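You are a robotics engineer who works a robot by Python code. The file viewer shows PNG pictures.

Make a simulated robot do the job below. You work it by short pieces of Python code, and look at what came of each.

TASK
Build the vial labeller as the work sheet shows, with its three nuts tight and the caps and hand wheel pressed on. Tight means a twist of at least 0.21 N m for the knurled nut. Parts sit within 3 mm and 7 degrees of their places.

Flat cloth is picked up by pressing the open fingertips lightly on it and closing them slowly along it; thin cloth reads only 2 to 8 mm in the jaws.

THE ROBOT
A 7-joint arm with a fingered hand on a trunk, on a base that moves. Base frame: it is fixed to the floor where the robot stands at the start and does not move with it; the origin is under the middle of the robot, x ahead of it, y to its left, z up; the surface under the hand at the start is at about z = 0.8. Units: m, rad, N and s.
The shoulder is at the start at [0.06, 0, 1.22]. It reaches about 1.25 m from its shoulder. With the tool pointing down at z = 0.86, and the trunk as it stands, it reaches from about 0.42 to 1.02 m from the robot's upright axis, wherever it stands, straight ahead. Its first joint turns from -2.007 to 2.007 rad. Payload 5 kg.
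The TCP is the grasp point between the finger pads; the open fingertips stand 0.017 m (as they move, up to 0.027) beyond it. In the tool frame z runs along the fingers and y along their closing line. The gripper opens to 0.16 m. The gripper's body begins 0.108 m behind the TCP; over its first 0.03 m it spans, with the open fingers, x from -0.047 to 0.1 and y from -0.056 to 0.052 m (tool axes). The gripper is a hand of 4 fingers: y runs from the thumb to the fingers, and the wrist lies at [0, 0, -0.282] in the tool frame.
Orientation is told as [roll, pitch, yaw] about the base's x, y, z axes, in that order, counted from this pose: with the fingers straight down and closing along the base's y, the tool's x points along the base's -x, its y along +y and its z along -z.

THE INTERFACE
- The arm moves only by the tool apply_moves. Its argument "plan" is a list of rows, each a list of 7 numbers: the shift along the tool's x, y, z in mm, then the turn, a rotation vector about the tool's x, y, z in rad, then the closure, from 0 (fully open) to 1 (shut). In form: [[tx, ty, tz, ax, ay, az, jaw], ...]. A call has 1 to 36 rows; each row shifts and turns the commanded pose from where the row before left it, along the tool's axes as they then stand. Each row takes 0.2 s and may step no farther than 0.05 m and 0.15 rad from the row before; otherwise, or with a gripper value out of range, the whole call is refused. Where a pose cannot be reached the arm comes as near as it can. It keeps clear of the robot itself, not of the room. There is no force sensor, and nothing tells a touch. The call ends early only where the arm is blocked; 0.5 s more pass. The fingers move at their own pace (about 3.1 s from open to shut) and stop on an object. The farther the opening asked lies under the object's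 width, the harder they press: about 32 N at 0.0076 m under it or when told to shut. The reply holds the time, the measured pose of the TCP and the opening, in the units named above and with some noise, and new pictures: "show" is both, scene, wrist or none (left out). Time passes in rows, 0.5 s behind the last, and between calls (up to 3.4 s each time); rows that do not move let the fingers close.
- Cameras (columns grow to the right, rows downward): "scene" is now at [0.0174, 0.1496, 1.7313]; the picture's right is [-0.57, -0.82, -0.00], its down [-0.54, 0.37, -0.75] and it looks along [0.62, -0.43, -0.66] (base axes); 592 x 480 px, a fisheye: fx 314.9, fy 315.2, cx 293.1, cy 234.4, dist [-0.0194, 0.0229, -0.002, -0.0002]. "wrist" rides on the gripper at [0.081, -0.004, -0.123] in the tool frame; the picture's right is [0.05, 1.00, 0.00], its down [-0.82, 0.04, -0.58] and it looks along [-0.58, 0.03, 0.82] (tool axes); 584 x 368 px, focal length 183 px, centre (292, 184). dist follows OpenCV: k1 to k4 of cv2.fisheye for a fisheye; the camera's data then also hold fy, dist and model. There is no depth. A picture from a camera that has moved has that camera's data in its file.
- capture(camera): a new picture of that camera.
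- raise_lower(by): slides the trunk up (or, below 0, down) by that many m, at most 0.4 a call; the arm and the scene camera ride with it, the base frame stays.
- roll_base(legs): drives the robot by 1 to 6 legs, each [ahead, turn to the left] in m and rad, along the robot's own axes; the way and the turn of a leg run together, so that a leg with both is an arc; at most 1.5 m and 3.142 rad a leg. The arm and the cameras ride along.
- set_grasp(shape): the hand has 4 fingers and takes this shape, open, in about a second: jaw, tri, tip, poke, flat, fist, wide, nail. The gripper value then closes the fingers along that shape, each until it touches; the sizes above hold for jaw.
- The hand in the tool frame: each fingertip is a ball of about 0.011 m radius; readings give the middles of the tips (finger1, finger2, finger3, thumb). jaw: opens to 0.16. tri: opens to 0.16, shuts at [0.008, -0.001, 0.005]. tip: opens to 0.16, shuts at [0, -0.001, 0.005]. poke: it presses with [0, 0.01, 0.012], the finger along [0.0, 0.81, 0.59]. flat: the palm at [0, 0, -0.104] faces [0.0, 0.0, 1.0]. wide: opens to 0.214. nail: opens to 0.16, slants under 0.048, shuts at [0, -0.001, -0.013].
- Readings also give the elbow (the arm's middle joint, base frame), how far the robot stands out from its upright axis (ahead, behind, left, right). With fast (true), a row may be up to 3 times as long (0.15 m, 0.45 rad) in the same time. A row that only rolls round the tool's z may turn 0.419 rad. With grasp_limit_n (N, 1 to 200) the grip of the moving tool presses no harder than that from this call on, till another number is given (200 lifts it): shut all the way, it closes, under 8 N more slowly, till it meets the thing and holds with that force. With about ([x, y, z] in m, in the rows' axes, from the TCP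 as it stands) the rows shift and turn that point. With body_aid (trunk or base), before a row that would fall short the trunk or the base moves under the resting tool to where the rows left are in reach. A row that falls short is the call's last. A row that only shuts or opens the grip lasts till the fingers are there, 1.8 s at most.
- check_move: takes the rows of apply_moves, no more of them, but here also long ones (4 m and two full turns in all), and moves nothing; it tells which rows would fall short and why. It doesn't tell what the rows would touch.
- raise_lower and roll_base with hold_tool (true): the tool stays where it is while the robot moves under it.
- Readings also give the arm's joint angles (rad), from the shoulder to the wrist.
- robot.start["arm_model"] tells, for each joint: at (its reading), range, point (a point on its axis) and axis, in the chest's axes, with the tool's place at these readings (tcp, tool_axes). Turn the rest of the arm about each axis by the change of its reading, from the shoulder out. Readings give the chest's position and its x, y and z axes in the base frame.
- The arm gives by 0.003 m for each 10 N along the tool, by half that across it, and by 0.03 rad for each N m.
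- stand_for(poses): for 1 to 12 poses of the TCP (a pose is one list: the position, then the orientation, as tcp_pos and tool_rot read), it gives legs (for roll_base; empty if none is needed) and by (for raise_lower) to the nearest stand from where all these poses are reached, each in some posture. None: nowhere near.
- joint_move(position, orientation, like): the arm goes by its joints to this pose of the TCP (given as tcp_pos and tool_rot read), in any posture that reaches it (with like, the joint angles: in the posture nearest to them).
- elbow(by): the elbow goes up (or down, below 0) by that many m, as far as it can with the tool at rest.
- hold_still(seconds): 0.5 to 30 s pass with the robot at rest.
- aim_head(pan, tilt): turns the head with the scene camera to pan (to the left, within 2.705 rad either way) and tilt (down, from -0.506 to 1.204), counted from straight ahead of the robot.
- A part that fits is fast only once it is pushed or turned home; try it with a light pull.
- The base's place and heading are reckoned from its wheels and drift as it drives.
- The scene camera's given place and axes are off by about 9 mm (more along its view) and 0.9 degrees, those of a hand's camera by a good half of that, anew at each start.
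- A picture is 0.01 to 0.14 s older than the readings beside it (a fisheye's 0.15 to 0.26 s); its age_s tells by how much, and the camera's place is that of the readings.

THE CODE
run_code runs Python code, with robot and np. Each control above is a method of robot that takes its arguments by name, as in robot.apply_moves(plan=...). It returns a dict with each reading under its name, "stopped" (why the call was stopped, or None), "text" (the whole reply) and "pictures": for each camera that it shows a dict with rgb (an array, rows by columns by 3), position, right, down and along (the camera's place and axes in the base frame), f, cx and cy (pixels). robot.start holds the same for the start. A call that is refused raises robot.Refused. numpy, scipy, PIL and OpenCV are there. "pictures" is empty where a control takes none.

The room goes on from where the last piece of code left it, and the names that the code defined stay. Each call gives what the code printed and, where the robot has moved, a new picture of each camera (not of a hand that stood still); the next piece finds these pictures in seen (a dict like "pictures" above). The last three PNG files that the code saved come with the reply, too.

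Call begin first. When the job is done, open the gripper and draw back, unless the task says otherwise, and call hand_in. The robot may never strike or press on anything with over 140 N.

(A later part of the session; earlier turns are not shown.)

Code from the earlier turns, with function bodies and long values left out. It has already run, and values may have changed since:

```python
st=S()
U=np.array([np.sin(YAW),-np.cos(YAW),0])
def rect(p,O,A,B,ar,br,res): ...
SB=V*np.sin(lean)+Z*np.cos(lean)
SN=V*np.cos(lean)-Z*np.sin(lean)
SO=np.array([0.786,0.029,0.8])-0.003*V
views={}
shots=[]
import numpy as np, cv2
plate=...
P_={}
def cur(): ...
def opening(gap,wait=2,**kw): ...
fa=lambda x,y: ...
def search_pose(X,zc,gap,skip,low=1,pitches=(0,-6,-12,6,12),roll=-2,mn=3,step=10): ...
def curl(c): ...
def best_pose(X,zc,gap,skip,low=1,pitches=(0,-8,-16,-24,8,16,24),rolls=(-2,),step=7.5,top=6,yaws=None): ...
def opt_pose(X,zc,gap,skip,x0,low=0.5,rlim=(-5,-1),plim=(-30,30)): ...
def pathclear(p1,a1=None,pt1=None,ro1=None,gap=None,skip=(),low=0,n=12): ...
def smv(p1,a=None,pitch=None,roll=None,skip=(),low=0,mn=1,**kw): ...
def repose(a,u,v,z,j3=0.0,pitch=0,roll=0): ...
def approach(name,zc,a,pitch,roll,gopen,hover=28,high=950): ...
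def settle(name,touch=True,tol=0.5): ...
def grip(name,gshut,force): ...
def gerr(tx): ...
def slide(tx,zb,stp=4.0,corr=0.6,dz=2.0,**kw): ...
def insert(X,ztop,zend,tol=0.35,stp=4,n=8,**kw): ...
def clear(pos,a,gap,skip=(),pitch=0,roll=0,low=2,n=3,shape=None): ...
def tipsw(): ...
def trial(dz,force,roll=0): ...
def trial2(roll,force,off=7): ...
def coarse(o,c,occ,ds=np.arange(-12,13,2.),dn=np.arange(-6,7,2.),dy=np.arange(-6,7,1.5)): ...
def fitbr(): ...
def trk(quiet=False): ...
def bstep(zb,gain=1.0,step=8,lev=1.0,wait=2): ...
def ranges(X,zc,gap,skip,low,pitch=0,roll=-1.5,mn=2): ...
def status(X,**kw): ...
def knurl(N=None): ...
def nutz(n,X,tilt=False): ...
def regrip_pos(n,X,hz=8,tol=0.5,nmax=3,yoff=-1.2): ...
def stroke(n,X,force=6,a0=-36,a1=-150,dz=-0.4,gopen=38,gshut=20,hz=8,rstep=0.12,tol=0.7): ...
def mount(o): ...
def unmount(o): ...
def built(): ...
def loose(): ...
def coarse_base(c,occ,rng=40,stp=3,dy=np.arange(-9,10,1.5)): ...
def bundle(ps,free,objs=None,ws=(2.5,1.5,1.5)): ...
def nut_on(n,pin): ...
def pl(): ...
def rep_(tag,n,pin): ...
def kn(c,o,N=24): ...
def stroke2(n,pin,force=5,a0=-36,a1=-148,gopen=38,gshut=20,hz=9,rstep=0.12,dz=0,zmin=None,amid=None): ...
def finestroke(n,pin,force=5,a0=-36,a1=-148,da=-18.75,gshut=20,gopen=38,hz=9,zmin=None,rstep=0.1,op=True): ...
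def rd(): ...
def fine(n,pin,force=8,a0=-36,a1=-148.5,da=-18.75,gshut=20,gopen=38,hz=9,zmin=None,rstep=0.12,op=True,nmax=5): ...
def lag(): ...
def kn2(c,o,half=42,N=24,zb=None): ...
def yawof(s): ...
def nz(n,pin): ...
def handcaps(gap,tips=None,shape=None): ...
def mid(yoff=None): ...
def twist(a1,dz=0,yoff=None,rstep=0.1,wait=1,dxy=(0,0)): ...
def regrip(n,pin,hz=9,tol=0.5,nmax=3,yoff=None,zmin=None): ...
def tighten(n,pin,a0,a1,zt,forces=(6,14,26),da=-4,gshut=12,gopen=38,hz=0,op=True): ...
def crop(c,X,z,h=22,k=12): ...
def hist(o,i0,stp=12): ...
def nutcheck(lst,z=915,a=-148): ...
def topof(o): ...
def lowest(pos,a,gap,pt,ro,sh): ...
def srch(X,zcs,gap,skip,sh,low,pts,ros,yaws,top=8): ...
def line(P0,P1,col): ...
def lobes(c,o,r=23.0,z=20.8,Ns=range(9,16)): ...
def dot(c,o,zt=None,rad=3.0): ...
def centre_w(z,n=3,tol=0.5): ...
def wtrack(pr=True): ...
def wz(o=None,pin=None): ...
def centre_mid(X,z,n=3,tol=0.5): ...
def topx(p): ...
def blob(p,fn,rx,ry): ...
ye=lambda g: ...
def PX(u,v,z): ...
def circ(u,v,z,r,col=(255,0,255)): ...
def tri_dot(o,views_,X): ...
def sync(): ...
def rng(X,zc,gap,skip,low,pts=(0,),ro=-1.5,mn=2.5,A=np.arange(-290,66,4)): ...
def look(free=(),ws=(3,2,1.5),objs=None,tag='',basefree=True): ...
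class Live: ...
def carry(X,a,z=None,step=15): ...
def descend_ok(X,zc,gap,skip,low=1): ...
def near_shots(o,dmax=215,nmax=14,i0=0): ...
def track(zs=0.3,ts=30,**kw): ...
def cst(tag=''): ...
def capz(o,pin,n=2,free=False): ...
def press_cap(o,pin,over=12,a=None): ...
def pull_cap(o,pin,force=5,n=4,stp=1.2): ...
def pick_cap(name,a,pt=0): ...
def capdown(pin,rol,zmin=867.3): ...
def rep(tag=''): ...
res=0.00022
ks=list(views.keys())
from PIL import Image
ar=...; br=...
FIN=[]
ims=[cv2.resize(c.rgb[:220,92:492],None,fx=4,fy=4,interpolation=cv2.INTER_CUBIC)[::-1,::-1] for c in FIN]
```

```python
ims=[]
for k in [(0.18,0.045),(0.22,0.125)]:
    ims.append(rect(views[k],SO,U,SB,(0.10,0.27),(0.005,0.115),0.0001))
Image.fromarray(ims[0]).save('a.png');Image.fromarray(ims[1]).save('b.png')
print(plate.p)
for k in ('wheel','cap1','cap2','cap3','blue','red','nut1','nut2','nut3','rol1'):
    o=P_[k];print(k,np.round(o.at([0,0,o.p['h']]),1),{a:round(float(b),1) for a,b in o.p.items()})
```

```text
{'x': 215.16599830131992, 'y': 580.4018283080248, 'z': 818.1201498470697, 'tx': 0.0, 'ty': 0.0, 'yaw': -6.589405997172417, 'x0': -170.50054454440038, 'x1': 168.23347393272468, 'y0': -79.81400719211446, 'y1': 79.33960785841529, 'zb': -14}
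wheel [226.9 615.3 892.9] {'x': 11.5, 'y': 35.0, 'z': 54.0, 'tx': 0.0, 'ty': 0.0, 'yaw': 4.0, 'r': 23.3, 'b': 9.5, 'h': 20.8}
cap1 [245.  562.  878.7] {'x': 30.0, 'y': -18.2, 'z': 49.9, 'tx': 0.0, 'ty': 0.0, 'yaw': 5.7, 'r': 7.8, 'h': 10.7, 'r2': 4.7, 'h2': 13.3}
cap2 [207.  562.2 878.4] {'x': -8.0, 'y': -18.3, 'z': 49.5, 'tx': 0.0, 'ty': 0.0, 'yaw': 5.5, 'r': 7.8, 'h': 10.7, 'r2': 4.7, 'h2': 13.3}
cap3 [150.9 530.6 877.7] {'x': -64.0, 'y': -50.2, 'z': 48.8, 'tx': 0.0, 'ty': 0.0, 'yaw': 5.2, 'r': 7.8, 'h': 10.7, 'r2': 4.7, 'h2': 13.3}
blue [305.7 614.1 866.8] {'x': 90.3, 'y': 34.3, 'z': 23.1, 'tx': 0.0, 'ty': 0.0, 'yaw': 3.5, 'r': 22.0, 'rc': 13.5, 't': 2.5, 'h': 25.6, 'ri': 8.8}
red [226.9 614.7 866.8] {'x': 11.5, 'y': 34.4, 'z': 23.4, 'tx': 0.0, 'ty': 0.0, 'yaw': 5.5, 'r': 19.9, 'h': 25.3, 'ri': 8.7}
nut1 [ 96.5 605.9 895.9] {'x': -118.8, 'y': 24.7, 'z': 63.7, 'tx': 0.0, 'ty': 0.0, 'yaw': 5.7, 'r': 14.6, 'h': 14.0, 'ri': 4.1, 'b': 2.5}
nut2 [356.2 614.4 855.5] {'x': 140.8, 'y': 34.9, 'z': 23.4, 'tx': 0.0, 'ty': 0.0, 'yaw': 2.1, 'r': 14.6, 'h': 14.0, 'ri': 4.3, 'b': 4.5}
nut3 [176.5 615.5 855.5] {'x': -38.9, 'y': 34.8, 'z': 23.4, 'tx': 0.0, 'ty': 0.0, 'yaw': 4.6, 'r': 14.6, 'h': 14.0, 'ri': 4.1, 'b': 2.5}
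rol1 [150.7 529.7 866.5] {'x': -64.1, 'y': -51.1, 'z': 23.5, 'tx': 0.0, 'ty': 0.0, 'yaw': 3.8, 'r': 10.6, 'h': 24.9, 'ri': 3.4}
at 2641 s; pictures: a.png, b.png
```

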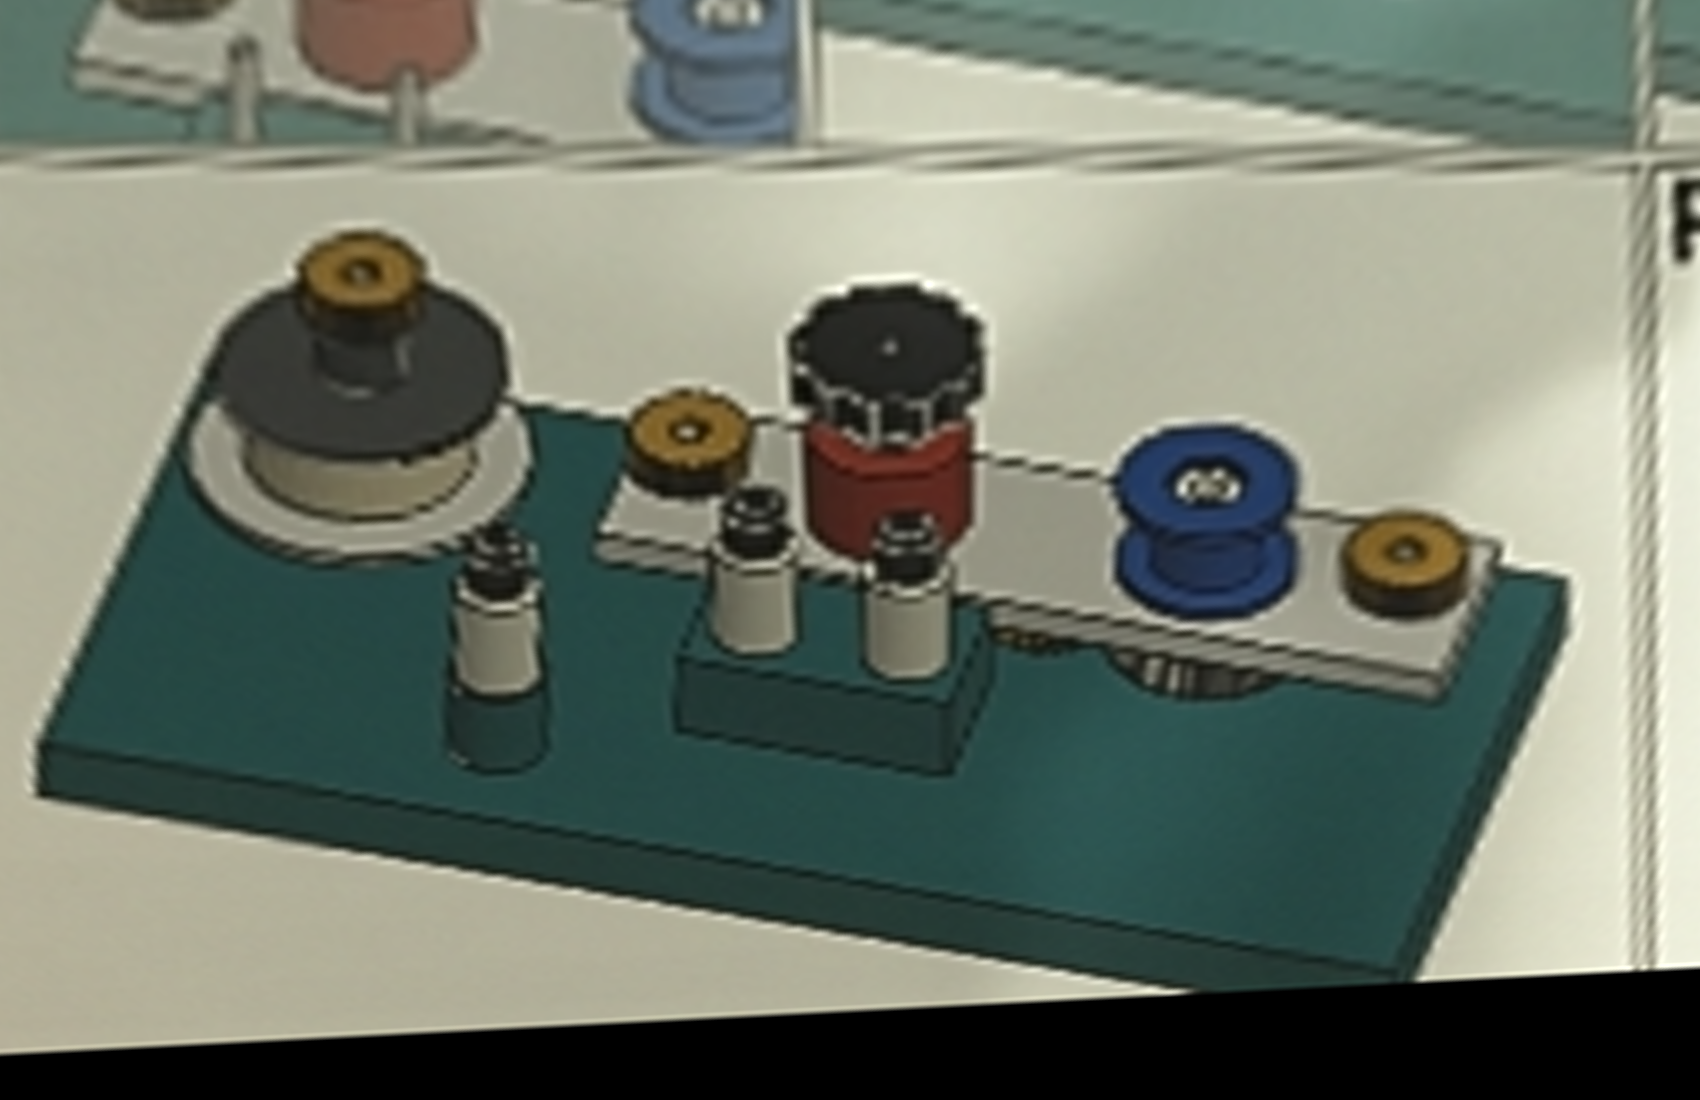

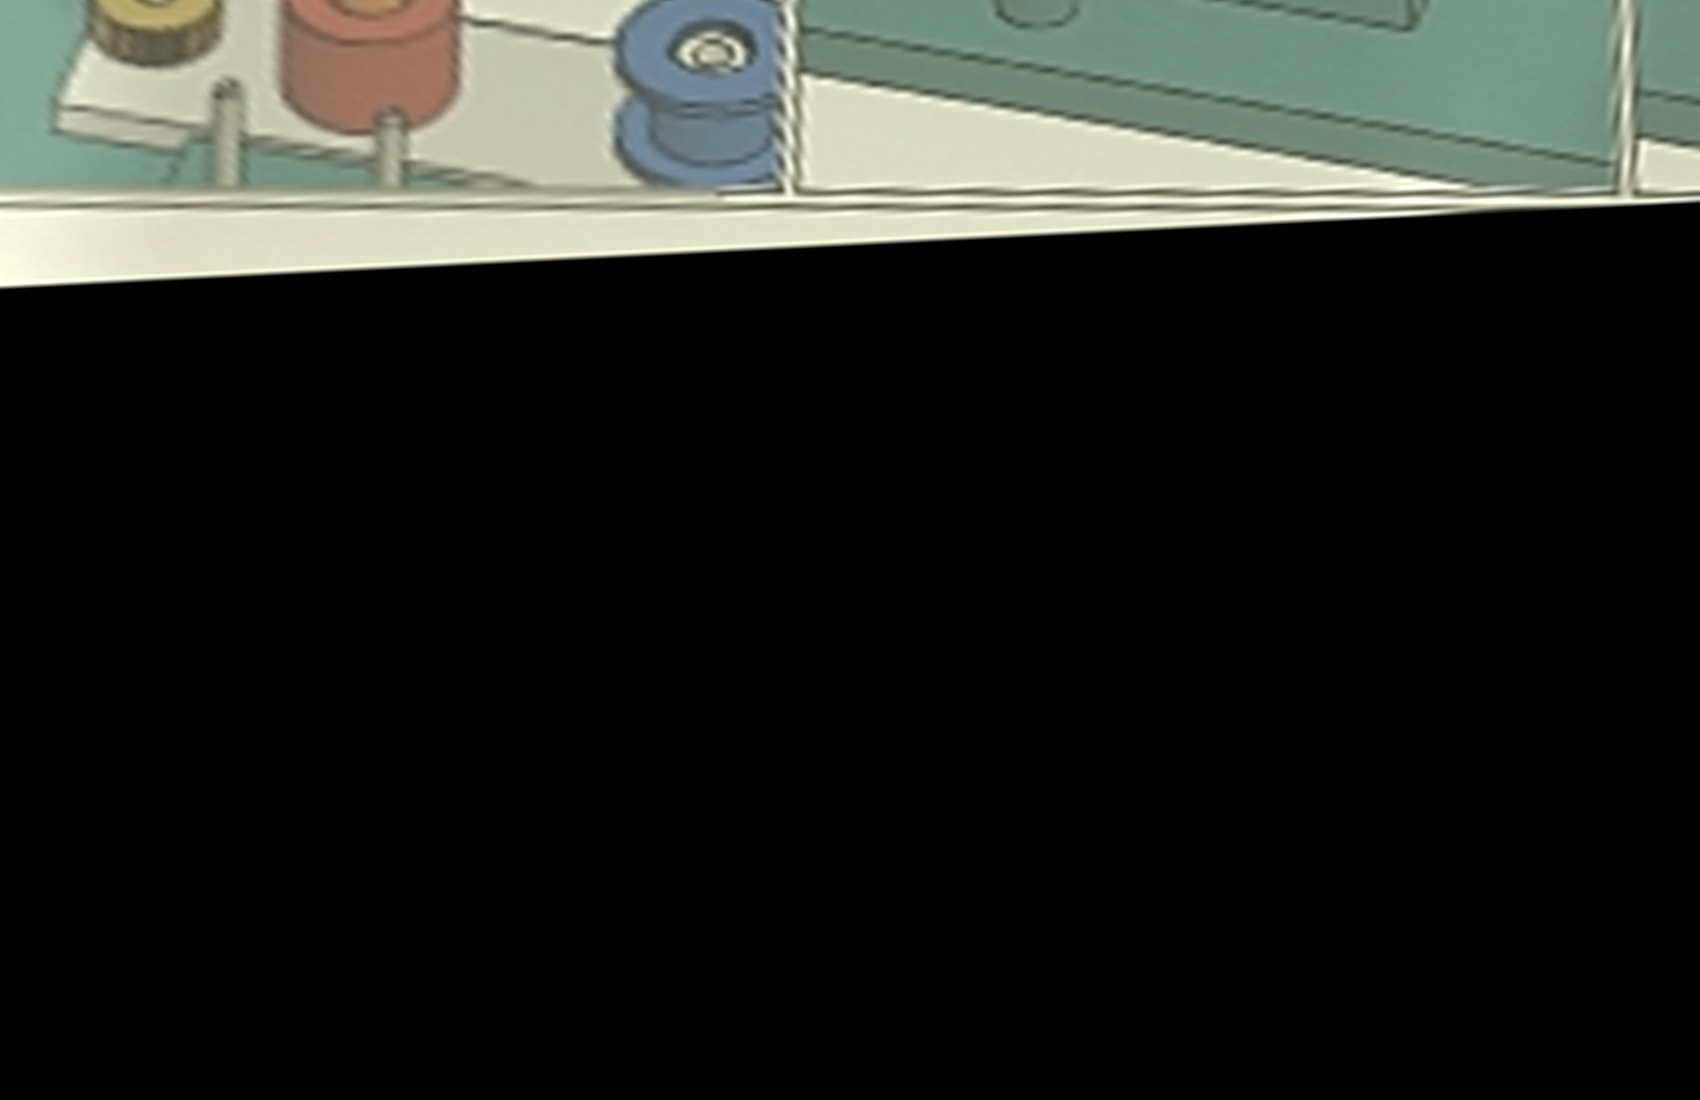

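```python
sync();smv([110,545,985],pitch=0,step=12,rstep=0.07,wait=1,mn=10)
opening(160,wait=2)
smv([215,560,1010],a=0,step=20,wait=3,mn=10);c=look();print(pl())
Image.fromarray(cv2.resize(c.rgb[:240,92:492],None,fx=4,fy=4,interpolation=cv2.INTER_CUBIC)[::-1,::-1]).save('a.png')
smv([-60,520,1060],a=0,step=20,wait=3,mn=10)
r=robot.hold_still(seconds=3);print(r['text'][:400])
p=robot.capture(camera='scene')['pictures']['scene']
Image.fromarray(cv2.resize(p['rgb'][190:390,170:500],None,fx=5,fy=5,interpolation=cv2.INTER_CUBIC)).save('b.png')
```

```text
plate [215.  580.3] -6.5 q 0.23
time_s: 2654.6
tcp_pos: [0.5114, -0.1278, 1.0603]
tool_rot: [0.009, 0.002, -0.376]
finger_gap: 0.1598
shape: tip
fingertips: [[0.0295, 0.1251, -0.0144], [-0.0002, 0.091, 0.0071], [-0.0294, 0.1249, -0.0142], [-0.0003, -0.0928, 0.0041]]
joint angles: [-0.07, 0.272, -0.391, 2.269, 0.19, 0.63, -1.658]
elbow: [0.2338, -0.0023, 1.6913]
trunk travel left (down, up): [-0.575, 0.415]
robot x, y, heading: [
at 2655 s; pictures: scene, wrist, a.png, b.png
```

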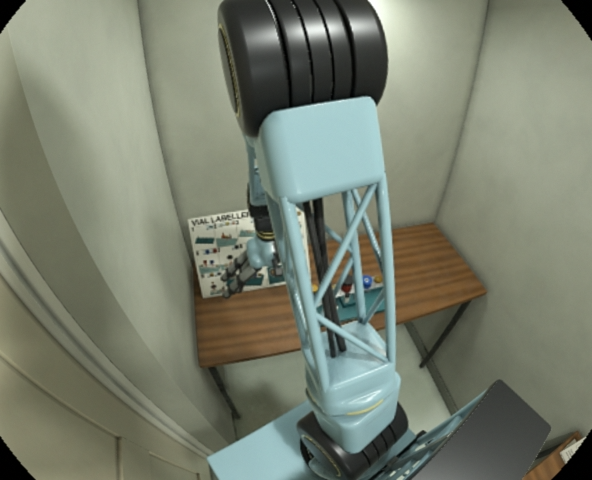

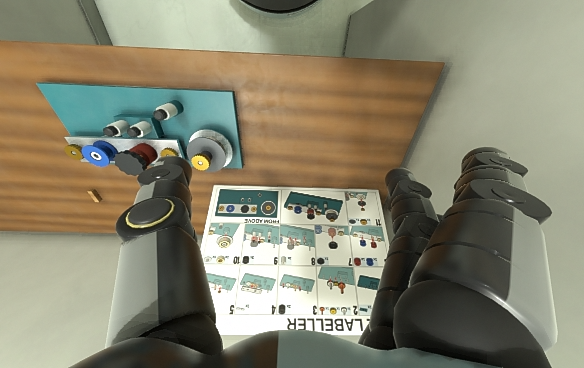

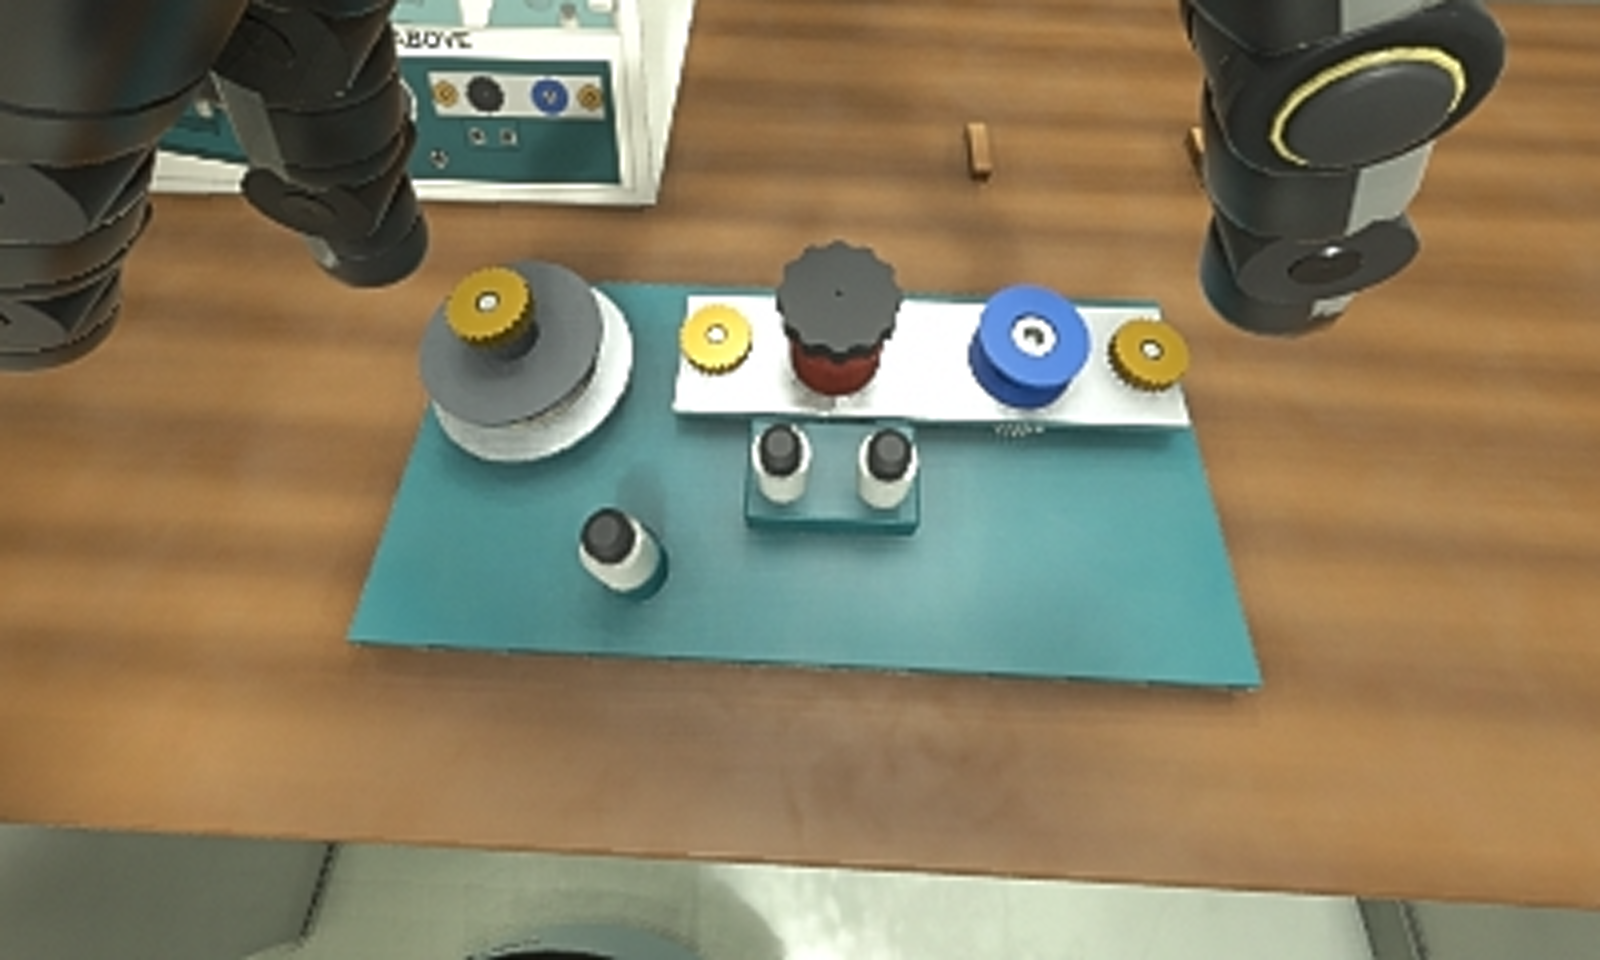

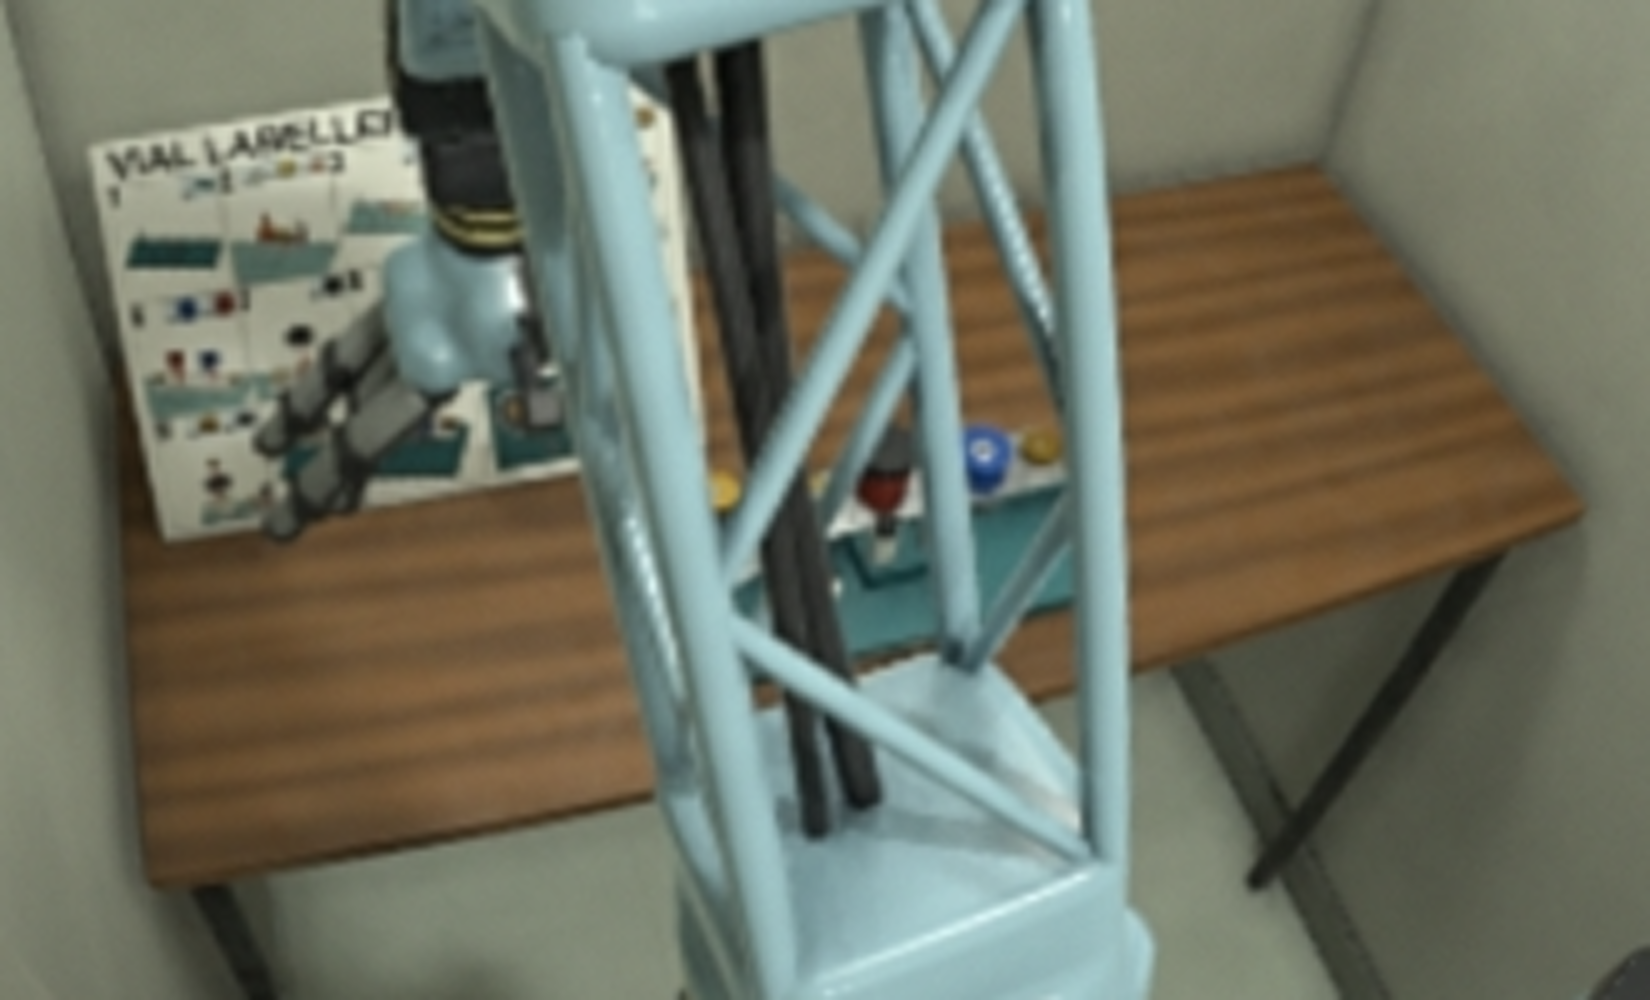

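Request:
hand_in()

```text
Handed in.
```

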